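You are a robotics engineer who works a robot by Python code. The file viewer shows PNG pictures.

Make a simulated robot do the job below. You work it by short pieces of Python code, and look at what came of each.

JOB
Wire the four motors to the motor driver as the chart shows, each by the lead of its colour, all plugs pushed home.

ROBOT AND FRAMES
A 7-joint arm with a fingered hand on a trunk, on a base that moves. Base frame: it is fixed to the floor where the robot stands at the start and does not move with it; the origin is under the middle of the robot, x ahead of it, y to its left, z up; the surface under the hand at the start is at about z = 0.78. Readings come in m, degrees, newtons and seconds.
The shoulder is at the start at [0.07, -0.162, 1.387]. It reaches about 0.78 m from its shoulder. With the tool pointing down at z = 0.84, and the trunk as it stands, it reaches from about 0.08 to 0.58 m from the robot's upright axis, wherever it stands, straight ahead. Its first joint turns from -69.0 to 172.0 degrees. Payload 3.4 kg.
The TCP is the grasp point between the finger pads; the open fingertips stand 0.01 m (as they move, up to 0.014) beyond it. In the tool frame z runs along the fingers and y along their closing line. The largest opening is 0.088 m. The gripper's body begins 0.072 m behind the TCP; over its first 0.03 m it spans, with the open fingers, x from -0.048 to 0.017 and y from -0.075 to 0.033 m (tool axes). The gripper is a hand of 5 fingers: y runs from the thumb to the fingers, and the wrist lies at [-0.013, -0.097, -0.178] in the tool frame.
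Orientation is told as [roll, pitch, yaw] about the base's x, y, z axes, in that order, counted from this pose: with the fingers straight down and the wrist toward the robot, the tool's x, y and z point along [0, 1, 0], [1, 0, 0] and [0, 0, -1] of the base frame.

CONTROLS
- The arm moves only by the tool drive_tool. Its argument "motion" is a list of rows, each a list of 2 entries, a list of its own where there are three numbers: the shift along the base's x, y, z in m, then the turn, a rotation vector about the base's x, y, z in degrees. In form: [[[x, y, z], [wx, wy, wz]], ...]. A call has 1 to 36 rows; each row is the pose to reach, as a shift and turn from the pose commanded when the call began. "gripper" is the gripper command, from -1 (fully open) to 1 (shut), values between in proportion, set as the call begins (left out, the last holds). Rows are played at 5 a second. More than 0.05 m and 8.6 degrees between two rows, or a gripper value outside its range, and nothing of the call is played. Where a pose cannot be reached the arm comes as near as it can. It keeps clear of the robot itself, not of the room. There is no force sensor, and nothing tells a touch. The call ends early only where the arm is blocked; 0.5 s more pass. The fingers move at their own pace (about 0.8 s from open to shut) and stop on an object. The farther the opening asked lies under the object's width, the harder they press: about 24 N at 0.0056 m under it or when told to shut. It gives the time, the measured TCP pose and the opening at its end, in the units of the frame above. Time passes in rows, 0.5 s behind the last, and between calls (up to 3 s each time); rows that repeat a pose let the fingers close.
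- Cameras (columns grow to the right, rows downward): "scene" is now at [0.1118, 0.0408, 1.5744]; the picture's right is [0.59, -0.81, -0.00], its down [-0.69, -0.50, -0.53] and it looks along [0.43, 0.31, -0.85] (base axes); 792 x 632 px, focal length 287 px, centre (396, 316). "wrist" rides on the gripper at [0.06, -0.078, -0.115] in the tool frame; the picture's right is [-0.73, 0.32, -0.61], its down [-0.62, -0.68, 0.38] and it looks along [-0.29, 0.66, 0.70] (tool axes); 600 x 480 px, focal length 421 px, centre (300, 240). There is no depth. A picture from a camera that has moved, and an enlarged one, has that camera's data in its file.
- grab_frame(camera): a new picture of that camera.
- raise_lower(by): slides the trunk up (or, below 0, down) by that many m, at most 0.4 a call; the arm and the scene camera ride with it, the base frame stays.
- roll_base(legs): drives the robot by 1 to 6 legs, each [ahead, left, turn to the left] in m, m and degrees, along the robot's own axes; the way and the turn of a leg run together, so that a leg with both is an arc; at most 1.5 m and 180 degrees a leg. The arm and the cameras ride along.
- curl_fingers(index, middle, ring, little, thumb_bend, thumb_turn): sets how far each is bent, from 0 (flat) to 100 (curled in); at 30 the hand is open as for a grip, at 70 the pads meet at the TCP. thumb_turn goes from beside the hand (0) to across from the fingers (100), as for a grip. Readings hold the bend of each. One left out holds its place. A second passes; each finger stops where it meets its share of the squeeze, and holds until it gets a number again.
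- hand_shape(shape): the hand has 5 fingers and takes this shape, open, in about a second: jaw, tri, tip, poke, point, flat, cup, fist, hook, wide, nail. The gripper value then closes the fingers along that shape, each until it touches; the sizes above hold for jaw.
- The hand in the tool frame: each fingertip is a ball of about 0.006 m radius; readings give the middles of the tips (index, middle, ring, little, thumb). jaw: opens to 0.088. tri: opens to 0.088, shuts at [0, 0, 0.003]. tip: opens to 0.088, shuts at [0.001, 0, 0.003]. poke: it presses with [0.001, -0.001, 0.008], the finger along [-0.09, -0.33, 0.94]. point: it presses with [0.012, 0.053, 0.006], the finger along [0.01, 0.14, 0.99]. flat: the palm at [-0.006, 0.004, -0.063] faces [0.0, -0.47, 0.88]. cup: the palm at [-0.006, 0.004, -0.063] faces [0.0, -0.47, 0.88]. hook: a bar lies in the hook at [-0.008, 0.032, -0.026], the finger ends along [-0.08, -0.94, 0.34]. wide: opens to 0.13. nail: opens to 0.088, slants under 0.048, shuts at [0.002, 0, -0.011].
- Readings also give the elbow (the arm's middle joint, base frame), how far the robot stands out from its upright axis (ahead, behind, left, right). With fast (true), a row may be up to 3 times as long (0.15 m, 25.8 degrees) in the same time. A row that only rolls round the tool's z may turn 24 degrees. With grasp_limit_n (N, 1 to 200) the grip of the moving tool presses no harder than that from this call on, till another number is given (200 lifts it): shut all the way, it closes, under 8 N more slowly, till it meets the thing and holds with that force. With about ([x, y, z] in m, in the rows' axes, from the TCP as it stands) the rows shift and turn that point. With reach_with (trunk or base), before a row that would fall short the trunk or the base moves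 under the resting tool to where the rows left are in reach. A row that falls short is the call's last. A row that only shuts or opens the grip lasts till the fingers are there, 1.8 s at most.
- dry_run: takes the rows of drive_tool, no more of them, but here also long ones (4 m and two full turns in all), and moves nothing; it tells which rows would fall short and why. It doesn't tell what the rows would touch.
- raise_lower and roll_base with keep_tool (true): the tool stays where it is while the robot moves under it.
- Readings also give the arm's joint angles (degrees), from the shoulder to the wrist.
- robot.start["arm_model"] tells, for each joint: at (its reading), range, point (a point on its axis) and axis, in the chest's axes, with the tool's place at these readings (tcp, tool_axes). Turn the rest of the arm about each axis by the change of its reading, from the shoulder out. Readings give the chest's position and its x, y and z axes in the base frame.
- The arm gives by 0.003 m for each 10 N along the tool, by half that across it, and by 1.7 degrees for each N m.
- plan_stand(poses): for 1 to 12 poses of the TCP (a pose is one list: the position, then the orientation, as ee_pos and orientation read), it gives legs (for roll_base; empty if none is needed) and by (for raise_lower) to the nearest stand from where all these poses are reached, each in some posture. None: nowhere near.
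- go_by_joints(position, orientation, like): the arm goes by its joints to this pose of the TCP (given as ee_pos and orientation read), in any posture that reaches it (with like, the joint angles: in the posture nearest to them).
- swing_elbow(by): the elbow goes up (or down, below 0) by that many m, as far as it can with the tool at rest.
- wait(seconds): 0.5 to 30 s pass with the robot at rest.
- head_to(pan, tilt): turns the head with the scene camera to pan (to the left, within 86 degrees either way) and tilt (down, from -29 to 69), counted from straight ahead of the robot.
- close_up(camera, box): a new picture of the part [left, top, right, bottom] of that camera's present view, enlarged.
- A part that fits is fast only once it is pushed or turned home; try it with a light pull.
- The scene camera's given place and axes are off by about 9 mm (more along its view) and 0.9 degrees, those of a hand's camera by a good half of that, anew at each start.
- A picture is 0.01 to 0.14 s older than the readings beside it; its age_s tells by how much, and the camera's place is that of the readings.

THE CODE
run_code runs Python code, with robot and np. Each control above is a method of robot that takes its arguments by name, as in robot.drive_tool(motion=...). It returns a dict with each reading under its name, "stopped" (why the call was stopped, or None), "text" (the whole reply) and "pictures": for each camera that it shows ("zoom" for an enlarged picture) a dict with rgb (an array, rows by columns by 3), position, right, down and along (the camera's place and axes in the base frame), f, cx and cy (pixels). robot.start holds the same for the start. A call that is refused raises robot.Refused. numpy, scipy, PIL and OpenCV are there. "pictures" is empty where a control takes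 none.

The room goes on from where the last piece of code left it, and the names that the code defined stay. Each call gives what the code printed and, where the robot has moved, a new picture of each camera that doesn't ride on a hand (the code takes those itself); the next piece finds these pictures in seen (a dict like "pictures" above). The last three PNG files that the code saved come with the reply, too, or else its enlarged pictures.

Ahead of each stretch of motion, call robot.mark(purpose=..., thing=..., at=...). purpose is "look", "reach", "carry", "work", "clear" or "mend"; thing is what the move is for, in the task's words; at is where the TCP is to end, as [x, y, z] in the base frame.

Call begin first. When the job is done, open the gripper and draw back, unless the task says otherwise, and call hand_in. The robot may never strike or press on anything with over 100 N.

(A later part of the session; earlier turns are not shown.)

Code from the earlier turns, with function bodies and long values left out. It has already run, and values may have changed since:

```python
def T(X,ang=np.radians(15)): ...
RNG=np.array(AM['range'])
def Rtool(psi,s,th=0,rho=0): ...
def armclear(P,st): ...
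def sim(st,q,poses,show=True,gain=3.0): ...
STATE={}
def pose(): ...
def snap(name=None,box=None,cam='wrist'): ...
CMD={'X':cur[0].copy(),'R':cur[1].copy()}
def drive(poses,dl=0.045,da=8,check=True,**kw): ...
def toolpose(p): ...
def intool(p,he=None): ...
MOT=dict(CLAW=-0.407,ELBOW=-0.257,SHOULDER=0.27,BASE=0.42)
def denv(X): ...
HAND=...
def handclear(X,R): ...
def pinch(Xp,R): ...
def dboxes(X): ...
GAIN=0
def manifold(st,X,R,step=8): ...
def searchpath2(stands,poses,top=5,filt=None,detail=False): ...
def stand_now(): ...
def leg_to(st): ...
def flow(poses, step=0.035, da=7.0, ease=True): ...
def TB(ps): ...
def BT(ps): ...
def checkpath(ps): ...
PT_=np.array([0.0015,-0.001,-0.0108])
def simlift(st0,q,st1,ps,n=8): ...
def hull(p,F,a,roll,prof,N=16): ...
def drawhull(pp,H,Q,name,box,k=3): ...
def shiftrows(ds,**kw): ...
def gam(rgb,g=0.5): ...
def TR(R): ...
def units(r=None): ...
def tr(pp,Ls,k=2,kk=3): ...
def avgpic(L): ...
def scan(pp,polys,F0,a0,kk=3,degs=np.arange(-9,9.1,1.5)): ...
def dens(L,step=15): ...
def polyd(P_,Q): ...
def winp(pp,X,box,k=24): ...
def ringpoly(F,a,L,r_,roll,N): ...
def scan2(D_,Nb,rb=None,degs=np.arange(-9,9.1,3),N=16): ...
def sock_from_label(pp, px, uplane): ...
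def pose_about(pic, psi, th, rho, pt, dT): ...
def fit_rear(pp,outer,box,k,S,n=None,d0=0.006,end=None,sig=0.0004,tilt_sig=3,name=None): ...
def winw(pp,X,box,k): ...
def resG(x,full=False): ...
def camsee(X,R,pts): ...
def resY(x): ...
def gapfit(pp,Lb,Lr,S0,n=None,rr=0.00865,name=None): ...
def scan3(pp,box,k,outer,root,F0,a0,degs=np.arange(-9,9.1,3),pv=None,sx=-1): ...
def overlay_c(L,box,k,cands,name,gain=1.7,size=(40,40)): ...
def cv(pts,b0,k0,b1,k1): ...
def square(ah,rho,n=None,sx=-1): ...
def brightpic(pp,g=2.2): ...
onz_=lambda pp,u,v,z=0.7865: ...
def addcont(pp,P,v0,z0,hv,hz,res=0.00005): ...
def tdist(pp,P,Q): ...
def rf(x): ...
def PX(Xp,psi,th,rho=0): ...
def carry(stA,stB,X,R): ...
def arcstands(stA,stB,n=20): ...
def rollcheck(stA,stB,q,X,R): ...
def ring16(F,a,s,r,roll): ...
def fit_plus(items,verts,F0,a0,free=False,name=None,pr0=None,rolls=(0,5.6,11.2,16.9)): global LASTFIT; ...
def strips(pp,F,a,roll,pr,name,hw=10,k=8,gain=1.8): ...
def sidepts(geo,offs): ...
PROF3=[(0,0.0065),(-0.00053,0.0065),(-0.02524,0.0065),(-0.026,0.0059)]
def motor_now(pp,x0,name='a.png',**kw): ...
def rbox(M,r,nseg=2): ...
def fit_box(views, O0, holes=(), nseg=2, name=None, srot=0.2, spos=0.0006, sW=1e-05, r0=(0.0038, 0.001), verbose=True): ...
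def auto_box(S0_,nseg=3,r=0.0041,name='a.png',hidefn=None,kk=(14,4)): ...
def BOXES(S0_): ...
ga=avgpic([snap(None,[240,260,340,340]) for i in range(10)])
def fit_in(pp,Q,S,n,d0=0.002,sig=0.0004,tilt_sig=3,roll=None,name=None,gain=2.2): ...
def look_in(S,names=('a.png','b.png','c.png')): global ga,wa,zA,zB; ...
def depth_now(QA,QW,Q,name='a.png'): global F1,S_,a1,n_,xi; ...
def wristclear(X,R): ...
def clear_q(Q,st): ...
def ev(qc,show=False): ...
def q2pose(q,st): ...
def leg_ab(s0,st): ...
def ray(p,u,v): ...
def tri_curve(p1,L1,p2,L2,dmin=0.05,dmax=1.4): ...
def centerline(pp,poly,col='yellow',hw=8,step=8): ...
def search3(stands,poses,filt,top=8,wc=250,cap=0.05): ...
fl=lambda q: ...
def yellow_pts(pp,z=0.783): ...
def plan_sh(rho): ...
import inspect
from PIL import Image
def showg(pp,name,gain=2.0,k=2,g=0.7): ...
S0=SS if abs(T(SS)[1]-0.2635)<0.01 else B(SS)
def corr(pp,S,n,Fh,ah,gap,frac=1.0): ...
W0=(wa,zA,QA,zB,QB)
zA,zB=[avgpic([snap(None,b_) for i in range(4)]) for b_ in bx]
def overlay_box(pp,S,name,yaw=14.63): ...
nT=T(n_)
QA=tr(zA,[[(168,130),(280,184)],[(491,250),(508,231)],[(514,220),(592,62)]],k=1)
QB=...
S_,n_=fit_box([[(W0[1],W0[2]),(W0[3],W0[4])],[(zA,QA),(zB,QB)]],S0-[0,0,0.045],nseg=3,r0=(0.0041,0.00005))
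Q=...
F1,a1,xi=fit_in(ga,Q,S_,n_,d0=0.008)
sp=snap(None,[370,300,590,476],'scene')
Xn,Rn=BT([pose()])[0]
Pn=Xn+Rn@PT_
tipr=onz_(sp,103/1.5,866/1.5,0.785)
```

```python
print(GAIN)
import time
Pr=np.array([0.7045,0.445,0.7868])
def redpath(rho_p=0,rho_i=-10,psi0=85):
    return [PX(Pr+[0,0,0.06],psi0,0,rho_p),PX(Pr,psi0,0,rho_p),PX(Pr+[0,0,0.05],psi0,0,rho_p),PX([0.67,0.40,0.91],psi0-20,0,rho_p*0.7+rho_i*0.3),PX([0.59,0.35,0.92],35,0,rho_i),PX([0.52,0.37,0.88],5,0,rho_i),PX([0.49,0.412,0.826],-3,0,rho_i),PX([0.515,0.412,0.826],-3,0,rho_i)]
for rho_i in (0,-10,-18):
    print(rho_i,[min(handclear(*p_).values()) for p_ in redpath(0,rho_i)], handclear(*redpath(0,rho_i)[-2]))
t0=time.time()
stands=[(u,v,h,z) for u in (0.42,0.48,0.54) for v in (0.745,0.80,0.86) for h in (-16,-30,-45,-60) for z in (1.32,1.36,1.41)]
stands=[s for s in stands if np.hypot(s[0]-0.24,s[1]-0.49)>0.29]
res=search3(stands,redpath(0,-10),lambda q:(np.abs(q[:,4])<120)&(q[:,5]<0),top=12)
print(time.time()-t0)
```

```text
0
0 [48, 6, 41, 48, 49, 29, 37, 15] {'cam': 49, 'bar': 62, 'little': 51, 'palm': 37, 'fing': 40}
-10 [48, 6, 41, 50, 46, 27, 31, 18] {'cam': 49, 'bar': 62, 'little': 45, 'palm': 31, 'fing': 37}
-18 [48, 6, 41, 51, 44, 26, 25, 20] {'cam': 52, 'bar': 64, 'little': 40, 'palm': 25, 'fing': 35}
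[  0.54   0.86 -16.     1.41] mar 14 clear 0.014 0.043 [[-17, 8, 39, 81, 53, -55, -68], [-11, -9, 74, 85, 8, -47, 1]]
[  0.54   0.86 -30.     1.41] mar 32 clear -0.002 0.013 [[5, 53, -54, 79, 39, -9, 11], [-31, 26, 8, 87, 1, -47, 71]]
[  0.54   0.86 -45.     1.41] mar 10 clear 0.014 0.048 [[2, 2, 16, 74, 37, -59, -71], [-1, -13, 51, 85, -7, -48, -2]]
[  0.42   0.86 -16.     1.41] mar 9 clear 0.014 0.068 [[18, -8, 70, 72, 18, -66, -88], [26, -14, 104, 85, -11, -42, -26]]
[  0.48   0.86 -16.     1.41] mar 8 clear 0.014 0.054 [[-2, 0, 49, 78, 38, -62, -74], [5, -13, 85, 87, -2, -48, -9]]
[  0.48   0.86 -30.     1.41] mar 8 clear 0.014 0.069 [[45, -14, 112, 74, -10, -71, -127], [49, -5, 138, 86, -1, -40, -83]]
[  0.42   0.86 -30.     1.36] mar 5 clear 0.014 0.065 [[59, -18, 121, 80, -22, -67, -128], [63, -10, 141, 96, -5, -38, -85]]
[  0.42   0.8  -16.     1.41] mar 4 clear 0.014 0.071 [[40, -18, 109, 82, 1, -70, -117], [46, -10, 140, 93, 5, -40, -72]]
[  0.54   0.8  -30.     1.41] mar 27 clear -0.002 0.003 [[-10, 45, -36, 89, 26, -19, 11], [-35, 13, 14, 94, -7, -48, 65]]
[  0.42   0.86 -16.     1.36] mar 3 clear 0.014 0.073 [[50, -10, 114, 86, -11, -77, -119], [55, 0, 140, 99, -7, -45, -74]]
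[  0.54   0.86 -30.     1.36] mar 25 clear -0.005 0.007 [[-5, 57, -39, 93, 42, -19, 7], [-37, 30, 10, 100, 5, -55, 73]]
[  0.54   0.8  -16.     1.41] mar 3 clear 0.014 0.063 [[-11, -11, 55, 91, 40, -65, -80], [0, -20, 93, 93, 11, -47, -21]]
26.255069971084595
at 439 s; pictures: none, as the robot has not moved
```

```python
MOT['BASE']=0.413; MOT['SHOULDER']=0.263
st0=stand_now(); q0=STATE['joint angles']
exitp=[PX(Pn+d,ps_,th,rho) for d,ps_,th,rho in [((-0.007,0,0.0),-6.8,0.3,-18),((-0.007,0,0.03),-6.8,-3,-18),((0.0,0.015,0.065),-6.8,-6,-18),((0.03,0.04,0.10),-3,-7,-15),((0.09,0.06,0.125),10,-5,-10),((0.15,0.07,0.125),25,-2,-6)]]
for gain in (0,4):
    print('gain',gain)
    q1,w=sim(st0,q0,exitp,gain=gain)
    for stB in [(0.54,0.86,-16.3,1.41),(0.54,0.86,-25,1.41)]:
        print(stB); rollcheck(st0,stB,q1,*exitp[-1]); Xc,Rc=carry(st0,stB,*exitp[-1]); print(Xc)
        q2,w=sim(stB,q1,[PX([0.70,0.45,0.91],60,0,0)]+redpath(0,-10),gain=gain)
```

```text
gain 0
   [0.5053 0.2666 0.8149] [ 20.   4. 114.  77.  -9. -57. -34.] mar 24 clear 0.024 err 0.0 elbow [0.63 0.51 1.12]
   [0.5047 0.2666 0.845 ] [ 22.   2. 113.  86. -13. -62. -34.] mar 19 clear 0.025 err 0.0 elbow [0.65 0.51 1.12]
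   [0.5112 0.2816 0.8801] [ 25.  -3. 111.  97. -17. -67. -35.] mar 14 clear 0.025 err 0.0 elbow [0.67 0.53 1.12]
   [0.5408 0.3059 0.915 ] [ 28. -12. 108. 111. -16. -69. -38.] mar 11 clear 0.043 err 0.0 elbow [0.7  0.57 1.13]
   [0.6009 0.3244 0.9398] [ 29. -22. 103. 120.  -9. -69. -45.] mar 1 clear 0.072 err 0.0 elbow [0.72 0.62 1.15]
   [0.6617 0.3333 0.9397] [ 29. -23.  98. 120.  -2. -69. -55.] mar 0 clear 0.1 err 0.0445 elbow [0.72 0.63 1.15]
(0.54, 0.86, -16.3, 1.41)
roll: hand {'cam': 153, 'bar': 177, 'little': 92, 'palm': 113, 'fing': 87} arm 0.093 max axis u 0.540
[0.6688 0.446  0.9407]
   [0.7001 0.4482 0.8992] [ 16. -20.  88. 105.  20. -77. -79.] mar 0 clear 0.103 err 0.001 elbow [0.66 0.74 1.12]
   [0.7054 0.4434 0.836 ] [ 10.  -8.  81.  81.  27. -78. -98.] mar 3 clear 0.05 err 0.0 elbow [0.62 0.68 1.11]
   [0.7054 0.4434 0.776 ] [  10.   -2.   82.   60.   30.  -66. -107.] mar 9 clear 0.007 err 0.0 elbow [0.61 0.65 1.11]
   [0.7054 0.4434 0.826 ] [ 10.  -7.  81.  78.  27. -76. -99.] mar 5 clear 0.022 err 0.0 elbow [0.62 0.68 1.11]
   [0.6698 0.3985 0.8992] [ 12.  -8.  85.  97.  20. -81. -78.] mar 0 clear 0.054 err 0.0124 elbow [0.63 0.68 1.11]
   [0.5883 0.3499 0.9092] [ 15.  -1.  94.  96.   8. -79. -58.] mar 0 clear 0.046 err 0.0065 elbow [0.63 0.64 1.11]
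   [0.5184 0.3708 0.8692] [ 17.  -3. 108.  93.   3. -64. -43.] mar 5 clear 0.014 err 0.0 elbow [0.64 0.65 1.11]
   [0.4885 0.413  0.8152] [ 13.  -6. 114.  84.   8. -53. -43.] mar 17 clear 0.02 err 0.0 elbow [0.62 0.67 1.11]
   [0.5135 0.413  0.8152] [ 17.  -7. 113.  85.   5. -51. -41.] mar 16 clear 0.052 err 0.0 elbow [0.64 0.68 1.11]
(0.54, 0.86, -25, 1.41)
roll: hand {'cam': 160, 'bar': 181, 'little': 74, 'palm': 98, 'fing': 64} arm 0.084 max axis u 0.540
[0.6047 0.4313 0.9407]
   [0.7001 0.4482 0.8992] [ 19. -23.  83. 104.  15. -76. -82.] mar 0 clear 0.087 err 0.032 elbow [0.67 0.73 1.13]
   [0.7054 0.4434 0.836 ] [  14.  -11.   76.   80.   21.  -77. -100.] mar 1 clear 0.05 err 0.0 elbow [0.62 0.68 1.11]
   [0.7054 0.4434 0.776 ] [  14.   -5.   77.   59.   25.  -64. -108.] mar 10 clear 0.007 err 0.0 elbow [0.61 0.65 1.11]
   [0.7054 0.4434 0.826 ] [  14.  -10.   76.   77.   22.  -75. -101.] mar 6 clear 0.022 err 0.0 elbow [0.62 0.68 1.11]
   [0.6698 0.3985 0.8992] [ 18. -12.  80.  96.  14. -81. -82.] mar 0 clear 0.054 err 0.0087 elbow [0.64 0.68 1.12]
   [0.5883 0.3499 0.9092] [ 22.  -5.  89.  96.   2. -78. -62.] mar 0 clear 0.046 err 0.0033 elbow [0.64 0.64 1.12]
   [0.5184 0.3708 0.8692] [ 23.  -7. 103.  94.  -1. -63. -47.] mar 6 clear 0.014 err 0.0 elbow [0.64 0.65 1.12]
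   [0.4885 0.413  0.8152] [ 19.  -9. 109.  86.   5. -51. -46.] mar 14 clear 0.02 err 0.0 elbow [0.63 0.67 1.11]
   [0.5135 0.413  0.8152] [ 21. -11. 109.  87.   2. -50. -45.] mar 12 clear 0.052 err 0.0 elbow [0.64 0.67 1.12]
gain 4
   [0.5053 0.2666 0.8149] [ 19.   3. 114.  77.  -9. -57. -33.] mar 24 clear 0.024 err 0.0 elbow [0.63 0.51 1.12]
   [0.5047 0.2666 0.845 ] [ 21.   1. 111.  86. -13. -62. -32.] mar 19 clear 0.025 err 0.0 elbow [0.64 0.52 1.12]
   [0.5112 0.2816 0.8801] [ 24.  -3. 110.  97. -16. -67. -33.] mar 14 clear 0.025 err 0.0 elbow [0.66 0.53 1.12]
   [0.5408 0.3059 0.915 ] [ 28. -12. 108. 111. -16. -69. -37.] mar 11 clear 0.043 err 0.0 elbow [0.7  0.57 1.13]
   [0.6009 0.3244 0.9398] [ 31. -21. 105. 120.  -9. -69. -47.] mar 2 clear 0.072 err 0.0 elbow [0.72 0.62 1.15]
   [0.6617 0.3333 0.9397] [ 33. -23. 102. 120.  -2. -69. -59.] mar 0 clear 0.086 err 0.0361 elbow [0.73 0.62 1.16]
(0.54, 0.86, -16.3, 1.41)
roll: hand {'cam': 153, 'bar': 177, 'little': 92, 'palm': 113, 'fing': 87} arm 0.079 max axis u 0.540
[0.6688 0.446  0.9407]
   [0.7001 0.4482 0.8992] [ 18. -20.  91. 105.  19. -78. -81.] mar 0 clear 0.087 err 0.0 elbow [0.67 0.74 1.12]
   [0.7054 0.4434 0.836 ] [  5.  -7.  73.  81.  32. -75. -93.] mar 3 clear 0.05 err 0.0 elbow [0.6  0.69 1.1 ]
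   [0.7054 0.4434 0.776 ] [   4.   -0.   70.   60.   38.  -62. -100.] mar 13 clear 0.007 err 0.0 elbow [0.59 0.65 1.1 ]
   [0.7054 0.4434 0.826 ] [  1.  -4.  67.  78.  36. -70. -90.] mar 11 clear 0.022 err 0.0 elbow [0.58 0.68 1.1 ]
   [0.6698 0.3985 0.8992] [ -4.  -4.  66.  97.  31. -74. -61.] mar 7 clear 0.054 err 0.0 elbow [0.55 0.68 1.1 ]
   [0.5883 0.3499 0.9092] [ -9.   3.  68.  96.  22. -72. -30.] mar 8 clear 0.044 err 0.0 elbow [0.52 0.66 1.11]
   [0.5184 0.3708 0.8692] [ -9.  -4.  76.  93.  12. -60.  -9.] mar 12 clear 0.014 err 0.0 elbow [0.52 0.69 1.1 ]
   [0.4885 0.413  0.8152] [-11.  -8.  79.  84.  12. -47.  -6.] mar 15 clear 0.02 err 0.0 elbow [0.52 0.72 1.11]
   [0.5135 0.413  0.8152] [ -8.  -9.  78.  85.   8. -48.  -4.] mar 14 clear 0.052 err 0.0 elbow [0.53 0.72 1.1 ]
(0.54, 0.86, -25, 1.41)
roll: hand {'cam': 160, 'bar': 181, 'little': 74, 'palm': 98, 'fing': 64} arm 0.086 max axis u 0.540
[0.6047 0.4313 0.9407]
   [0.7001 0.4482 0.8992] [ 23. -23.  88. 104.  13. -77. -87.] mar 0 clear 0.091 err 0.0308 elbow [0.68 0.72 1.14]
   [0.7054 0.4434 0.836 ] [ 12. -11.  72.  80.  23. -76. -98.] mar 1 clear 0.05 err 0.0 elbow [0.61 0.68 1.11]
   [0.7054 0.4434 0.776 ] [  11.   -4.   70.   59.   29.  -63. -104.] mar 11 clear 0.007 err 0.0 elbow [0.59 0.65 1.11]
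   [0.7054 0.4434 0.826 ] [  8.  -8.  66.  77.  28. -72. -95.] mar 9 clear 0.022 err 0.0 elbow [0.59 0.68 1.11]
   [0.6698 0.3985 0.8992] [  5.  -8.  64.  96.  24. -77. -67.] mar 4 clear 0.054 err 0.0 elbow [0.58 0.69 1.1 ]
   [0.5883 0.3499 0.9092] [  1.  -0.  65.  96.  15. -74. -36.] mar 5 clear 0.046 err 0.0 elbow [0.54 0.66 1.1 ]
   [0.5184 0.3708 0.8692] [ -2.  -6.  73.  94.   7. -61. -15.] mar 10 clear 0.014 err 0.0 elbow [0.54 0.69 1.1 ]
   [0.4885 0.413  0.8152] [ -5. -10.  76.  86.   8. -49. -11.] mar 13 clear 0.02 err 0.0 elbow [0.53 0.72 1.1 ]
   [0.5135 0.413  0.8152] [ -2. -11.  75.  87.   3. -48.  -9.] mar 12 clear 0.052 err 0.0 elbow [0.55 0.72 1.1 ]
at 439 s; pictures: none, as the robot has not moved
```

```python
t0=time.time()
stands=[(u,v,h,z) for u in (0.38,0.46,0.54) for v in (0.76,0.81,0.86) for h in (-16,0,15,30) for z in (1.37,1.41,1.44)]
stands=[s for s in stands if np.hypot(s[0]-0.24,s[1]-0.49)>0.30]
res=search3(stands,redpath(0,-10),lambda q:(np.abs(q[:,4])<120)&(q[:,5]<0)&(q[:,2]>-20),top=16)
print(time.time()-t0)
```

```text
[0.54 0.86 0.   1.44] mar 18 clear 0.014 0.056 [[-16, 3, 64, 70, 58, -57, -85], [-10, -5, 97, 71, 17, -40, -12]]
[ 0.54  0.86 15.    1.41] mar 14 clear 0.014 0.051 [[-27, 1, 72, 74, 68, -56, -81], [-21, -9, 100, 72, 24, -43, -2]]
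[  0.54   0.86 -16.     1.44] mar 14 clear 0.014 0.059 [[-7, 2, 53, 72, 47, -59, -84], [-1, -8, 88, 76, 9, -42, -16]]
[ 0.38  0.81 15.    1.44] mar 14 clear 0.014 0.053 [[1, 0, 80, 69, 38, -55, -78], [12, -8, 117, 79, -4, -40, -9]]
[0.38 0.81 0.   1.44] mar 13 clear 0.014 0.067 [[22, -7, 93, 69, 18, -62, -96], [31, -7, 129, 82, -4, -35, -40]]
[ 0.46  0.86 15.    1.41] mar 13 clear 0.014 0.049 [[-15, 3, 76, 74, 53, -59, -75], [-6, -6, 108, 79, 9, -48, -3]]
[ 0.46  0.81 15.    1.44] mar 12 clear 0.014 0.057 [[-9, -4, 81, 75, 48, -58, -82], [2, -11, 117, 78, 10, -41, -13]]
[ 0.38  0.76 15.    1.44] mar 11 clear 0.014 0.067 [[12, -9, 95, 78, 28, -61, -88], [24, -9, 134, 86, 2, -38, -30]]
[ 0.46  0.81 30.    1.41] mar 11 clear 0.014 0.054 [[-15, -6, 94, 78, 54, -62, -78], [-4, -11, 126, 80, 14, -47, -8]]
[ 0.54  0.81 15.    1.44] mar 11 clear 0.014 0.07 [[-10, -7, 95, 75, 51, -67, -95], [-3, -8, 128, 71, 23, -43, -32]]
[0.54 0.81 0.   1.44] mar 11 clear 0.014 0.067 [[-10, -8, 75, 79, 48, -63, -90], [-1, -12, 110, 79, 18, -43, -26]]
[  0.54   0.86 -16.     1.41] mar 14 clear 0.014 0.043 [[-17, 8, 39, 81, 53, -55, -68], [-11, -9, 74, 85, 8, -47, 1]]
[0.54 0.86 0.   1.41] mar 15 clear 0.014 0.041 [[-27, 7, 50, 80, 65, -50, -71], [-20, -8, 82, 80, 17, -44, 6]]
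[ 0.54  0.86 30.    1.37] mar 10 clear 0.014 0.054 [[-31, -5, 92, 77, 70, -64, -80], [-25, -13, 114, 74, 30, -48, -2]]
[0.38 0.86 0.   1.41] mar 10 clear 0.014 0.053 [[8, 3, 67, 70, 31, -60, -74], [16, -8, 102, 83, -12, -46, -6]]
[ 0.38  0.86 15.    1.41] mar 10 clear 0.014 0.053 [[1, 6, 82, 69, 37, -62, -76], [11, -2, 116, 80, -6, -48, -7]]
28.56507182121277
at 439 s; pictures: none, as the robot has not moved
```

```python
exitp=[PX(Pn+d,ps_,th,rho) for d,ps_,th,rho in [((-0.007,0,0.0),-6.8,0.3,-18),((-0.007,0,0.03),-6.8,-3,-18),((0.0,0.012,0.065),-6.8,-6,-18),((0.022,0.035,0.10),0,-7,-17)]]
for gain in (0,4):
    print('gain',gain)
    q1,w=sim(st0,q0,exitp,gain=gain)
    for stB in [(0.54,0.86,2,1.44),(0.54,0.86,2,1.41)]:
        stA=(*st0[:3],stB[3]); Xe=exitp[-1][0]+[0,0,stB[3]-st0[3]]
        print(stB); rollcheck(stA,stB,q1,Xe,exitp[-1][1]); Xc,Rc=carry(stA,stB,Xe,exitp[-1][1]); print(Xc)
        q2,w=sim(stB,q1,[PX([0.70,0.45,0.90],55,0,-5)]+redpath(0,-10),gain=gain)
```

```text
gain 0
   [0.5053 0.2666 0.8149] [ 20.   4. 114.  77.  -9. -57. -34.] mar 24 clear 0.024 err 0.0 elbow [0.63 0.51 1.12]
   [0.5047 0.2666 0.845 ] [ 22.   2. 113.  86. -13. -62. -34.] mar 19 clear 0.025 err 0.0 elbow [0.65 0.51 1.12]
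   [0.5112 0.2786 0.8801] [ 25.  -2. 111.  97. -17. -67. -34.] mar 14 clear 0.025 err 0.0 elbow [0.67 0.53 1.12]
   [0.5327 0.3011 0.9151] [ 27.  -9. 107. 110. -15. -73. -40.] mar 8 clear 0.038 err 0.0 elbow [0.69 0.56 1.13]
(0.54, 0.86, 2, 1.44)
roll: hand {'cam': 116, 'bar': 125, 'little': 78, 'palm': 49, 'fing': 62} arm 0.046 max axis u 0.542
[0.6798 0.4363 0.9461]
   [0.6992 0.4487 0.8892] [ 10. -11. 102.  96.  23. -70. -71.] mar 9 clear 0.084 err 0.0 elbow [0.66 0.74 1.14]
   [0.7054 0.4434 0.836 ] [  -0.    0.   93.   69.   39.  -72. -100.] mar 9 clear 0.05 err 0.0 elbow [0.61 0.67 1.13]
   [0.7054 0.4434 0.776 ] [  -0.   10.   95.   41.   44.  -58. -114.] mar 15 clear 0.007 err 0.0 elbow [0.61 0.62 1.14]
   [0.7054 0.4434 0.826 ] [  -0.    1.   93.   66.   40.  -70. -102.] mar 11 clear 0.022 err 0.0 elbow [0.61 0.67 1.13]
   [0.6698 0.3985 0.8992] [  1.  -1.  99.  86.  32. -76. -78.] mar 5 clear 0.054 err 0.0 elbow [0.62 0.68 1.13]
   [0.5883 0.3499 0.9092] [  2.   6. 109.  83.  19. -73. -56.] mar 5 clear 0.046 err 0.0 elbow [0.62 0.64 1.14]
   [0.5184 0.3708 0.8692] [  4.   5. 122.  78.  12. -58. -41.] mar 11 clear 0.014 err 0.0 elbow [0.62 0.65 1.13]
   [0.4885 0.413  0.8152] [  2.   2. 127.  67.  16. -46. -42.] mar 20 clear 0.02 err 0.0 elbow [0.61 0.67 1.13]
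   [0.5135 0.413  0.8152] [  5.   1. 127.  70.  13. -46. -40.] mar 20 clear 0.052 err 0.0 elbow [0.63 0.67 1.13]
(0.54, 0.86, 2, 1.41)
roll: hand {'cam': 116, 'bar': 128, 'little': 57, 'palm': 50, 'fing': 32} arm 0.048 max axis u 0.542
[0.6798 0.4363 0.9161]
   [0.6992 0.4487 0.8892] [ 11. -12. 102. 103.  21. -76. -69.] mar 5 clear 0.083 err 0.0 elbow [0.67 0.74 1.11]
   [0.7054 0.4434 0.836 ] [  1.  -2.  95.  79.  37. -78. -96.] mar 3 clear 0.05 err 0.0 elbow [0.62 0.69 1.1 ]
   [0.7054 0.4434 0.776 ] [   1.    4.   95.   57.   40.  -66. -107.] mar 9 clear 0.007 err 0.0 elbow [0.62 0.65 1.1 ]
   [0.7054 0.4434 0.826 ] [  1.  -2.  95.  76.  38. -76. -97.] mar 5 clear 0.022 err 0.0 elbow [0.62 0.68 1.1 ]
   [0.6698 0.3985 0.8992] [  2.  -2. 100.  94.  31. -81. -74.] mar 0 clear 0.054 err 0.008 elbow [0.62 0.68 1.1 ]
   [0.5883 0.3499 0.9092] [  2.   5. 109.  90.  18. -79. -53.] mar 0 clear 0.046 err 0.0022 elbow [0.62 0.65 1.11]
   [0.5184 0.3708 0.8692] [  5.   3. 122.  86.  11. -65. -39.] mar 5 clear 0.014 err 0.0 elbow [0.63 0.66 1.1 ]
   [0.4885 0.413  0.8152] [  3.  -0. 127.  77.  14. -53. -39.] mar 20 clear 0.02 err 0.0 elbow [0.62 0.68 1.1 ]
   [0.5135 0.413  0.8152] [  7.  -1. 126.  80.  11. -53. -38.] mar 21 clear 0.052 err 0.0 elbow [0.64 0.68 1.1 ]
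gain 4
   [0.5053 0.2666 0.8149] [ 19.   3. 114.  77.  -9. -57. -33.] mar 24 clear 0.024 err 0.0 elbow [0.63 0.51 1.12]
   [0.5047 0.2666 0.845 ] [ 21.   1. 111.  86. -13. -62. -32.] mar 19 clear 0.025 err 0.0 elbow [0.64 0.52 1.12]
   [0.5112 0.2786 0.8801] [ 24.  -3. 109.  97. -16. -67. -33.] mar 14 clear 0.025 err 0.0 elbow [0.66 0.53 1.12]
   [0.5327 0.3011 0.9151] [ 26.  -9. 107. 110. -15. -73. -40.] mar 8 clear 0.038 err 0.0 elbow [0.69 0.56 1.13]
(0.54, 0.86, 2, 1.44)
roll: hand {'cam': 116, 'bar': 125, 'little': 78, 'palm': 49, 'fing': 62} arm 0.046 max axis u 0.542
[0.6798 0.4363 0.9461]
   [0.6992 0.4487 0.8892] [  9. -11. 101.  96.  23. -70. -70.] mar 9 clear 0.083 err 0.0 elbow [0.66 0.74 1.14]
   [0.7054 0.4434 0.836 ] [ -5.   0.  85.  69.  46. -67. -95.] mar 11 clear 0.05 err 0.0 elbow [0.59 0.67 1.13]
   [0.7054 0.4434 0.776 ] [  -4.   10.   84.   41.   54.  -55. -111.] mar 20 clear 0.007 err 0.0 elbow [0.6  0.62 1.14]
   [0.7054 0.4434 0.826 ] [ -8.   2.  80.  66.  50. -63. -95.] mar 18 clear 0.022 err 0.0 elbow [0.58 0.67 1.13]
   [0.6698 0.3985 0.8992] [-13.  -1.  82.  86.  43. -66. -64.] mar 15 clear 0.054 err 0.0 elbow [0.55 0.68 1.14]
   [0.5883 0.3499 0.9092] [-17.   3.  87.  83.  32. -63. -35.] mar 16 clear 0.046 err 0.0 elbow [0.53 0.65 1.15]
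   [0.5184 0.3708 0.8692] [-14.  -2.  96.  78.  21. -52. -15.] mar 20 clear 0.014 err 0.0 elbow [0.54 0.68 1.14]
   [0.4885 0.413  0.8152] [-14.  -5.  98.  67.  23. -39. -15.] mar 18 clear 0.02 err 0.0 elbow [0.54 0.7  1.14]
   [0.5135 0.413  0.8152] [-11.  -5.  98.  70.  18. -40. -12.] mar 18 clear 0.052 err 0.0 elbow [0.55 0.7  1.14]
(0.54, 0.86, 2, 1.41)
roll: hand {'cam': 116, 'bar': 128, 'little': 57, 'palm': 50, 'fing': 32} arm 0.048 max axis u 0.542
[0.6798 0.4363 0.9161]
   [0.6992 0.4487 0.8892] [ 10. -12. 102. 103.  22. -76. -68.] mar 5 clear 0.082 err 0.0 elbow [0.66 0.74 1.11]
   [0.7054 0.4434 0.836 ] [ -7.  -2.  83.  79.  45. -72. -89.] mar 5 clear 0.05 err 0.0 elbow [0.58 0.68 1.1 ]
   [0.7054 0.4434 0.776 ] [  -7.    4.   80.   57.   52.  -60. -100.] mar 15 clear 0.007 err 0.0 elbow [0.58 0.65 1.11]
   [0.7054 0.4434 0.826 ] [-11.  -1.  77.  76.  50. -67. -87.] mar 14 clear 0.022 err 0.0 elbow [0.56 0.68 1.11]
   [0.6698 0.3985 0.8992] [-17.  -1.  79.  94.  44. -69. -57.] mar 12 clear 0.054 err 0.0 elbow [0.53 0.68 1.11]
   [0.5883 0.3499 0.9092] [-22.   3.  83.  90.  34. -66. -27.] mar 13 clear 0.043 err 0.0 elbow [0.51 0.65 1.12]
   [0.5184 0.3708 0.8692] [-19.  -3.  90.  86.  23. -57.  -7.] mar 17 clear 0.014 err 0.0 elbow [0.51 0.69 1.12]
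   [0.4885 0.413  0.8152] [-18.  -8.  92.  77.  22. -44.  -5.] mar 15 clear 0.02 err 0.0 elbow [0.52 0.71 1.12]
   [0.5135 0.413  0.8152] [-15.  -8.  92.  80.  17. -46.  -3.] mar 15 clear 0.052 err 0.0 elbow [0.53 0.72 1.11]
at 439 s; pictures: none, as the robot has not moved
```

```python
Xend,Rend=TB([exitp[-1]])[0]
robot.mark(purpose='clear',thing='yellow plug at SHOULDER',at=[float(v) for v in Xend])
r=shiftrows([-0.005*nT,-0.0098*nT]); print(units(r))
Xn,Rn=BT([(CMD['X'],CMD['R'])])[0]; Pn=Xn+Rn@PT_; print(Pn)
exitp=[(Xn+[-0.001,0,0.001],Rn),(Xn+[-0.002,0,0.004],Rn)]+[PX(Pn+d,ps_,th,rho) for d,ps_,th,rho in [((-0.003,0,0.03),-6.8,-3,-18),((0.004,0.012,0.065),-6.8,-6,-18),((0.025,0.035,0.10),0,-7,-17)]]
ps=TB(exitp[:2]); sv=dict(CMD); CMD['X'],CMD['R']=ps[-1]; ps=ps+flow(TB(exitp[2:]),0.025,6); CMD.update(sv)
checkpath(ps)
r=drive(ps,dl=0.049,da=8.5,gripper=0.3,grasp_limit_n=200)
wa=snap('a.png')
```

```text
t 439.6 stopped None tcp(T) [0.5108 0.2652 0.8138] ori [0.5, 18.2, -81.6] w 0.0033 q [20.3, 2.3, 114.0, 78.1, -9.2, -56.7, -33.7]
   elbow(T) [0.6322 0.5069 1.1155] base [0.3215, 0.8598, -1.2] chest z 1.4101 bend [75.0, 99.0, 100.0, 100.0, 50.0, 100.0]
[-0.5  0.  -0.7]
[0.5119 0.262  0.8254]
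10 rows; end q [ 26.  -9. 107. 109. -15. -73. -40.] margin 8 armclear 0.027 err 0.0000 {'cam': 52, 'bar': 59, 'little': 54, 'palm': 23, 'fing': 22}
t 442.0 stopped None tcp(T) [0.5343 0.3007 0.9139] ori [-6.9, 17.1, -74.8] w 0.0311 q [38.4, -5.1, 119.9, 110.2, -18.1, -68.3, -55.2]
   elbow(T) [0.7287 0.5201 1.158 ] base [0.3214, 0.8598, -1.3] chest z 1.4095 bend [66.0, 93.0, 95.0, 97.0, 47.0, 100.0]
at 442 s; pictures: scene, a.png
```

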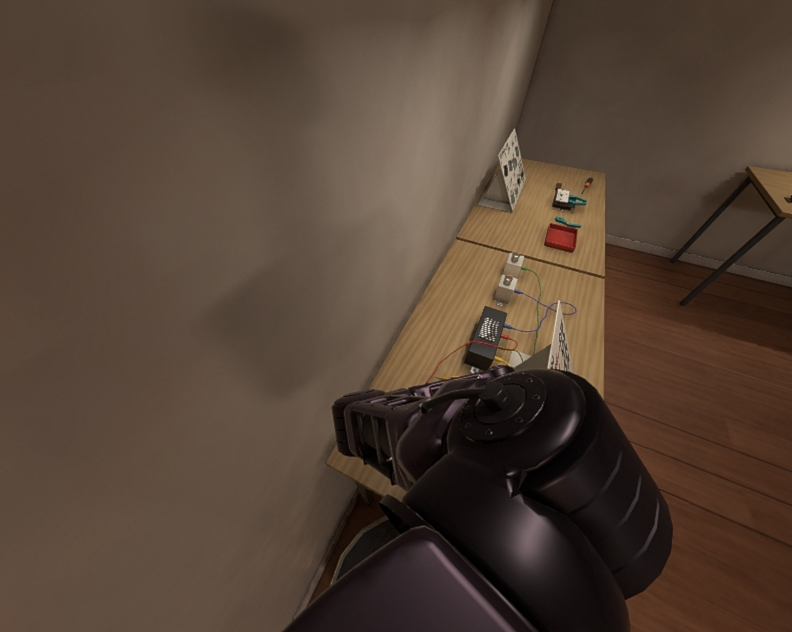

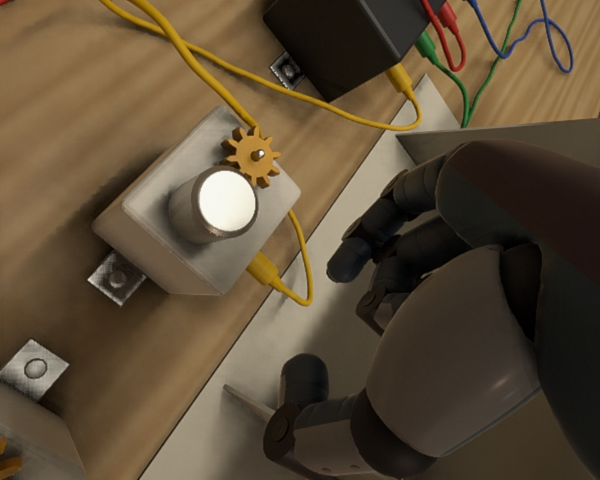

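```python
ga=avgpic([snap(None,[215,225,315,305]) for i in range(6)]); showg(ga,'a.png',1.5)
zA=avgpic([snap(None,[70,95,330,303]) for i in range(4)]); showg(zA,'b.png',1.3,2,0.8)
st0=stand_now(); q1=STATE['joint angles']; Xe,Re=BT([pose()])[0]
for stB in [(0.54,0.86,2,1.44),(0.50,0.86,2,1.44),(0.52,0.86,-4,1.44),(0.48,0.86,6,1.44)]:
    stA=(*st0[:3],stB[3]); X_=Xe+[0,0,stB[3]-st0[3]]
    print(stB); rollcheck(stA,stB,q1,X_,Re); Xc,Rc=carry(stA,stB,X_,Re); print(Xc)
    q2,w=sim(stB,q1,[PX([0.70,0.45,0.90],55,0,-5)]+redpath(0,-10),gain=5)
```

```text
(0.54, 0.86, 2, 1.44)
roll: hand {'cam': 115, 'bar': 126, 'little': 79, 'palm': 51, 'fing': 60} arm 0.021 max axis u 0.542
[0.6815 0.4364 0.9444]
   [0.6992 0.4487 0.8892] [ 19.  -8. 114.  96.  18. -74. -82.] mar 7 clear 0.03 err 0.0 elbow [0.71 0.72 1.14]
   [0.7054 0.4434 0.836 ] [   0.    0.   94.   69.   39.  -72. -100.] mar 7 clear 0.05 err 0.0 elbow [0.62 0.67 1.13]
   [0.7054 0.4434 0.776 ] [  -1.   10.   92.   41.   47.  -57. -113.] mar 16 clear 0.007 err 0.0 elbow [0.61 0.62 1.14]
   [0.7054 0.4434 0.826 ] [ -4.   1.  87.  66.  44. -67. -98.] mar 14 clear 0.022 err 0.0 elbow [0.6  0.67 1.13]
   [0.6698 0.3985 0.8992] [ -9.  -1.  86.  86.  40. -69. -68.] mar 12 clear 0.054 err 0.0 elbow [0.57 0.68 1.13]
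   [0.5883 0.3499 0.9092] [-15.   3.  89.  83.  31. -64. -37.] mar 13 clear 0.046 err 0.0 elbow [0.54 0.65 1.14]
   [0.5184 0.3708 0.8692] [-13.  -2.  97.  78.  21. -52. -16.] mar 19 clear 0.014 err 0.0 elbow [0.54 0.68 1.14]
   [0.4885 0.413  0.8152] [-13.  -4.  99.  67.  23. -39. -15.] mar 19 clear 0.02 err 0.0 elbow [0.54 0.7  1.14]
   [0.5135 0.413  0.8152] [-10.  -5.  99.  70.  18. -40. -12.] mar 18 clear 0.052 err 0.0 elbow [0.56 0.7  1.14]
(0.5, 0.86, 2, 1.44)
roll: hand {'cam': 150, 'bar': 126, 'little': 79, 'palm': 51, 'fing': 60} arm 0.049 max axis u 0.533
[0.6415 0.4364 0.9444]
   [0.6992 0.4487 0.8892] [ 24.  -8. 112.  95.  13. -71. -81.] mar 10 clear 0.067 err 0.0 elbow [0.69 0.73 1.15]
   [0.7054 0.4434 0.836 ] [   6.    1.   95.   69.   33.  -71. -100.] mar 9 clear 0.05 err 0.0 elbow [0.61 0.67 1.13]
   [0.7054 0.4434 0.776 ] [   4.   10.   93.   40.   41.  -55. -112.] mar 17 clear 0.007 err 0.0 elbow [0.6  0.62 1.14]
   [0.7054 0.4434 0.826 ] [  3.   1.  89.  65.  38. -66. -98.] mar 15 clear 0.022 err 0.0 elbow [0.59 0.67 1.13]
   [0.6698 0.3985 0.8992] [ -1.  -1.  88.  87.  33. -71. -68.] mar 10 clear 0.054 err 0.0 elbow [0.57 0.68 1.13]
   [0.5883 0.3499 0.9092] [ -7.   3.  91.  85.  23. -67. -38.] mar 12 clear 0.046 err 0.0 elbow [0.54 0.66 1.14]
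   [0.5184 0.3708 0.8692] [ -5.  -2. 100.  81.  13. -54. -17.] mar 17 clear 0.014 err 0.0 elbow [0.54 0.68 1.13]
   [0.4885 0.413  0.8152] [ -6.  -5. 103.  71.  15. -41. -15.] mar 18 clear 0.02 err 0.0 elbow [0.54 0.7  1.13]
   [0.5135 0.413  0.8152] [ -3.  -5. 102.  73.  10. -42. -12.] mar 18 clear 0.052 err 0.0 elbow [0.55 0.7  1.13]
(0.52, 0.86, -4, 1.44)
roll: hand {'cam': 150, 'bar': 126, 'little': 79, 'palm': 51, 'fing': 61} arm 0.049 max axis u 0.533
[0.6165 0.424  0.9444]
   [0.6992 0.4487 0.8892] [ 25. -11. 110.  96.  12. -72. -85.] mar 9 clear 0.062 err 0.0 elbow [0.7  0.72 1.16]
   [0.7054 0.4434 0.836 ] [   8.   -1.   93.   70.   30.  -73. -102.] mar 8 clear 0.05 err 0.0 elbow [0.62 0.67 1.13]
   [0.7054 0.4434 0.776 ] [   6.    8.   91.   43.   38.  -57. -113.] mar 16 clear 0.007 err 0.0 elbow [0.6  0.62 1.14]
   [0.7054 0.4434 0.826 ] [   4.   -0.   87.   67.   35.  -68. -100.] mar 13 clear 0.022 err 0.0 elbow [0.6  0.67 1.13]
   [0.6698 0.3985 0.8992] [  0.  -3.  85.  88.  31. -72. -71.] mar 9 clear 0.054 err 0.0 elbow [0.58 0.68 1.13]
   [0.5883 0.3499 0.9092] [ -5.   3.  87.  86.  22. -68. -40.] mar 10 clear 0.046 err 0.0 elbow [0.55 0.66 1.13]
   [0.5184 0.3708 0.8692] [ -4.  -2.  96.  82.  13. -55. -19.] mar 16 clear 0.014 err 0.0 elbow [0.55 0.68 1.13]
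   [0.4885 0.413  0.8152] [ -5.  -5.  99.  72.  15. -42. -18.] mar 18 clear 0.02 err 0.0 elbow [0.54 0.7  1.13]
   [0.5135 0.413  0.8152] [ -2.  -6.  99.  74.  11. -42. -15.] mar 17 clear 0.052 err 0.0 elbow [0.56 0.7  1.13]
(0.48, 0.86, 6, 1.44)
roll: hand {'cam': 149, 'bar': 126, 'little': 79, 'palm': 51, 'fing': 60} arm 0.049 max axis u 0.533
[0.6507 0.4473 0.9444]
   [0.6992 0.4487 0.8892] [ 24.  -6. 114.  94.  12. -70. -79.] mar 11 clear 0.079 err 0.0 elbow [0.68 0.73 1.15]
   [0.7054 0.4434 0.836 ] [  6.   2.  97.  67.  33. -70. -98.] mar 10 clear 0.05 err 0.0 elbow [0.6  0.67 1.13]
   [0.7054 0.4434 0.776 ] [   3.   12.   96.   38.   41.  -54. -111.] mar 19 clear 0.007 err 0.0 elbow [0.59 0.62 1.14]
   [0.7054 0.4434 0.826 ] [  2.   3.  91.  64.  38. -65. -96.] mar 16 clear 0.022 err 0.0 elbow [0.58 0.67 1.13]
   [0.6698 0.3985 0.8992] [ -1.  -0.  91.  85.  32. -70. -67.] mar 11 clear 0.054 err 0.0 elbow [0.56 0.68 1.13]
   [0.5883 0.3499 0.9092] [ -6.   4.  94.  84.  22. -66. -37.] mar 12 clear 0.046 err 0.0 elbow [0.54 0.66 1.14]
   [0.5184 0.3708 0.8692] [ -5.  -1. 103.  80.  12. -54. -16.] mar 17 clear 0.014 err 0.0 elbow [0.54 0.68 1.13]
   [0.4885 0.413  0.8152] [ -5.  -5. 106.  71.  13. -41. -13.] mar 18 clear 0.02 err 0.0 elbow [0.53 0.7  1.13]
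   [0.5135 0.413  0.8152] [ -2.  -5. 105.  72.   8. -41. -10.] mar 18 clear 0.052 err 0.0 elbow [0.55 0.71 1.13]
at 442 s; pictures: a.png, b.png
```

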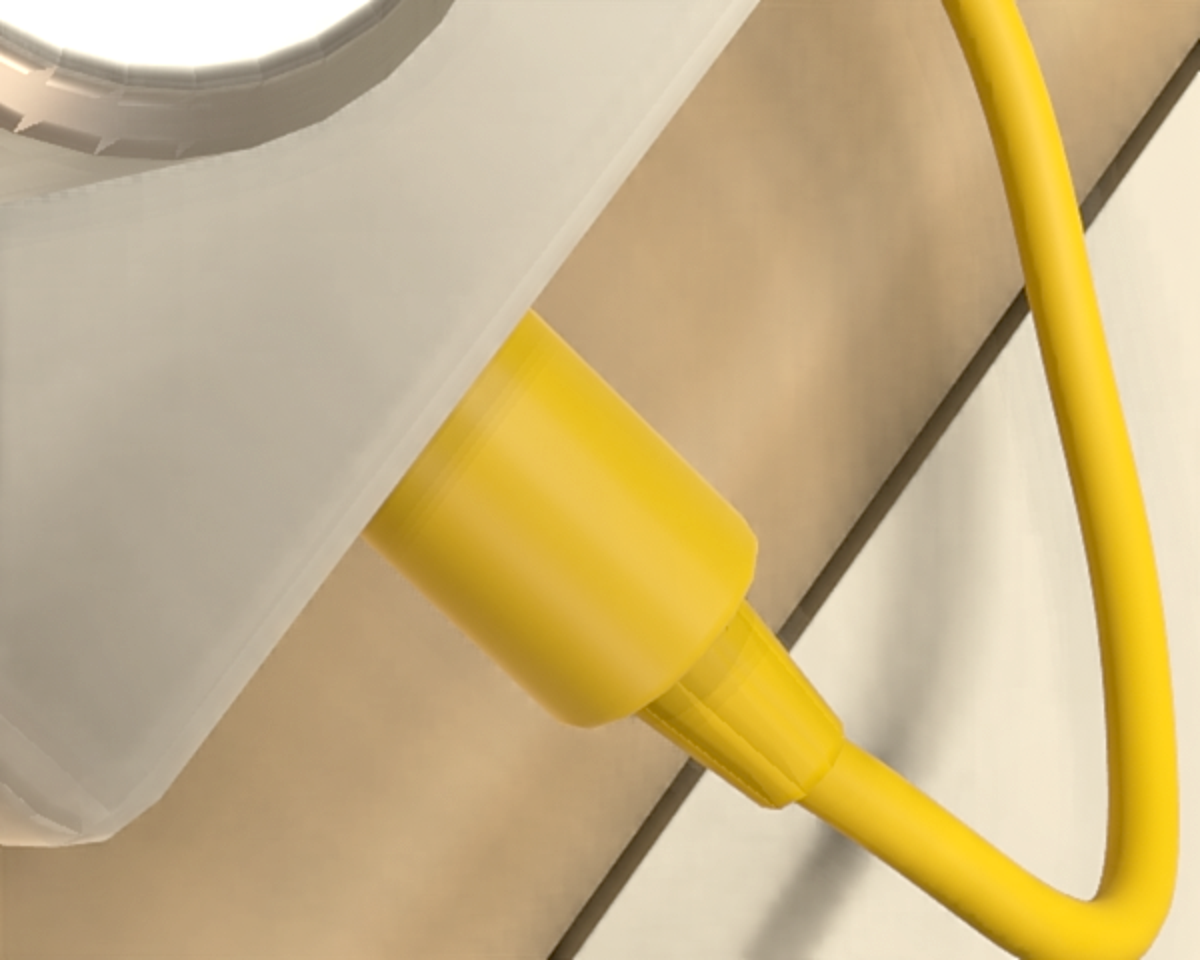

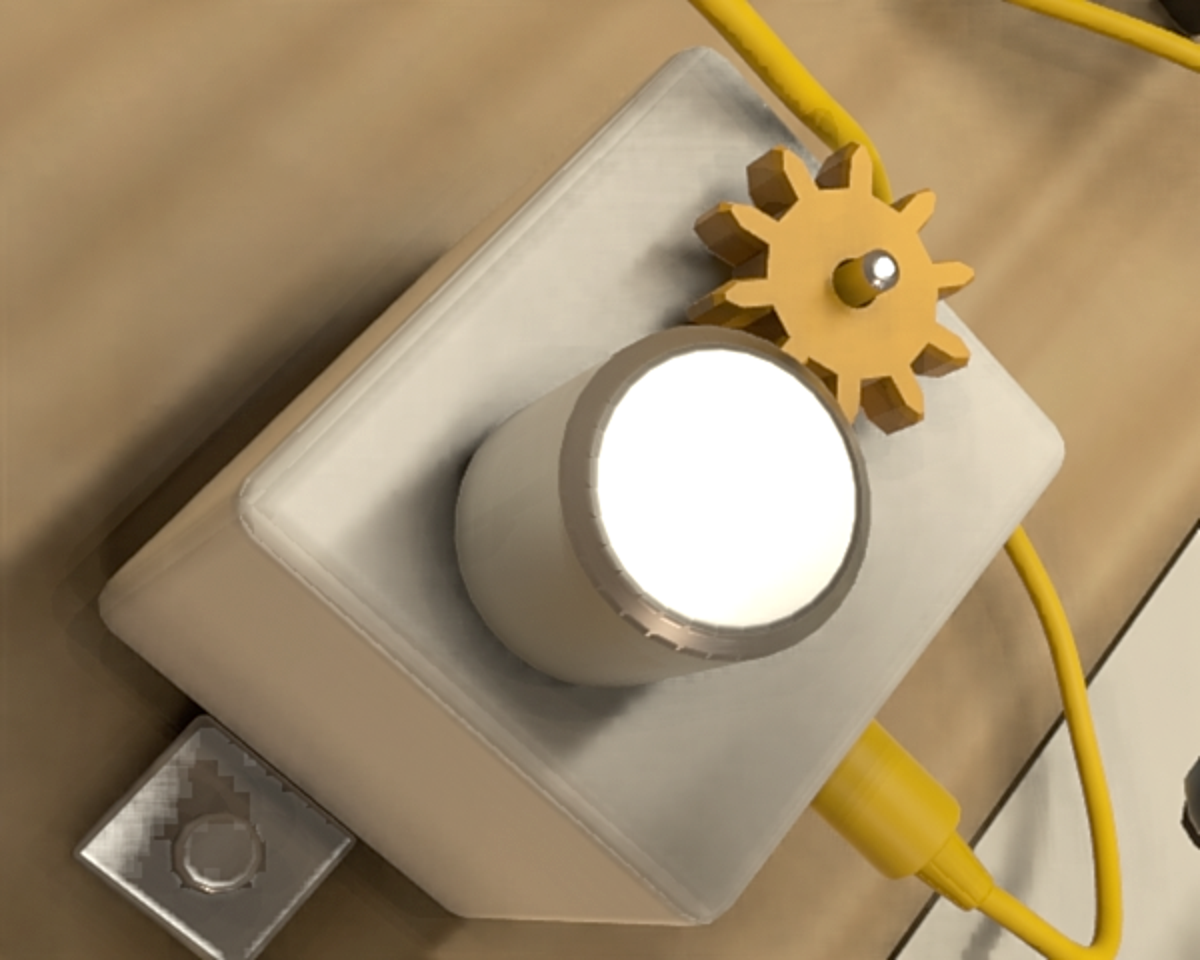

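```python
QA=tr(zA,[[(120,572),(440,260)],[(470,235),(670,58)],[(720,57),(770,106)],[(985,352),(1052,425)],[(1060,468),(885,710)],[(800,822),(735,905)],[(690,924),(480,918)],[(440,905),(365,848)],[(190,700),(115,636)]])
S_,n_=fit_box([[(zA,QA)]],S0-[0,0,0.045],nseg=3,r0=(0.0041,0.00005),name='a.png')
Q=tr(ga,[[(538,315),(742,518)],[(752,532),(757,555)],[(755,572),(748,594)],[(630,718),(605,726)],[(580,726),(562,719)],[(545,705),(370,538)]])
F_,a_,x_=fit_in(ga,Q,S_,n_,d0=0.008,name='b.png',gain=1.3)
```

```text
cost 3.2 socket [0.5437 0.2637 0.8263] yaw 14.66 r 4.10 dims [-0.  0.  0.] cam turn [-0.05  0.08  0.02] []
cost 4.4 depth/left/up [ 7.9 -0.1 -0.2] yaw/pitch [1.9 5.1] rear in hand [-8.1 62.8 77.2] roll 4.8
at 442 s; pictures: a.png, b.png
```

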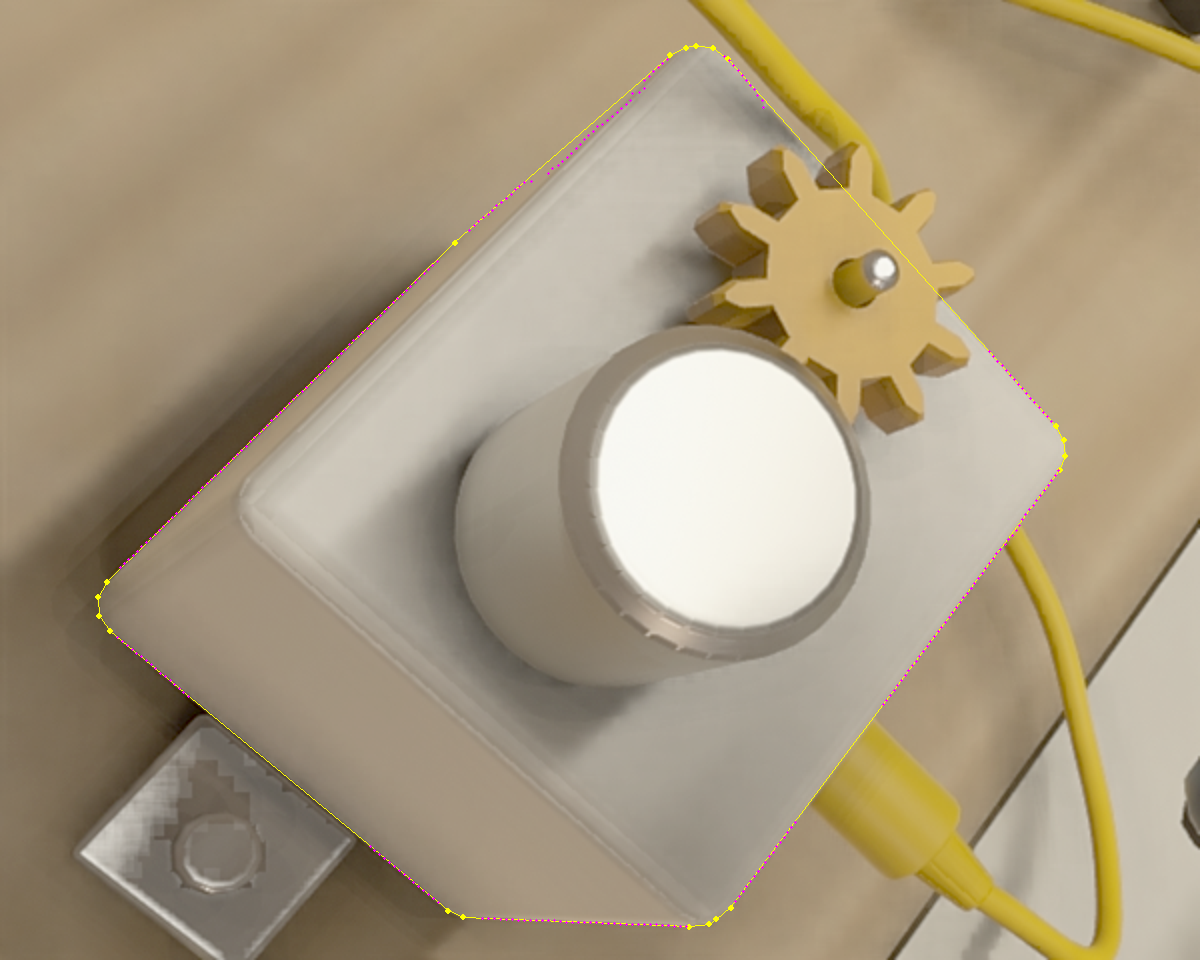

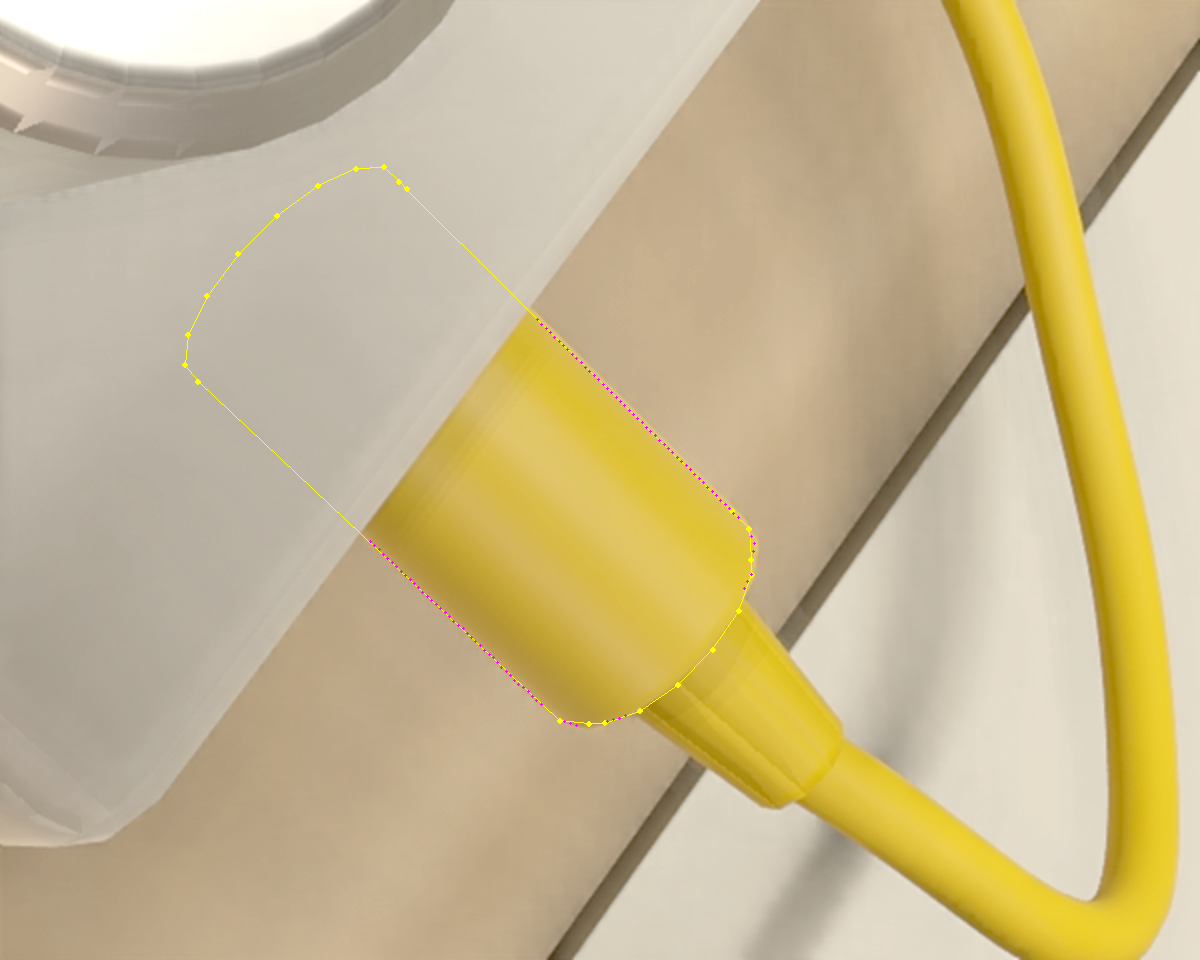

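```python
F_,a_,x_=fit_in(ga,Q,S_,n_,d0=0.008,tilt_sig=0.2,sig=0.0002)
Xt,Rt=toolpose(ga); Fs=Rt.T@(S_-Xt); as_=Rt.T@n_
q=dict(ga); q['rgb']=np.clip(ga['rgb']*1.1,0,255).astype(np.uint8)
drawhull(q,hull(intool(ga),Fs,as_,x_[5],PROF3),np.zeros((0,2)),'a.png',[150,125,450,400],k=4)
```

```text
cost 10.3 depth/left/up [ 9.2  0.  -0.2] yaw/pitch [0.  0.1] rear in hand [-7.3 60.7 74.5] roll 5.0
at 442 s; pictures: a.png
```

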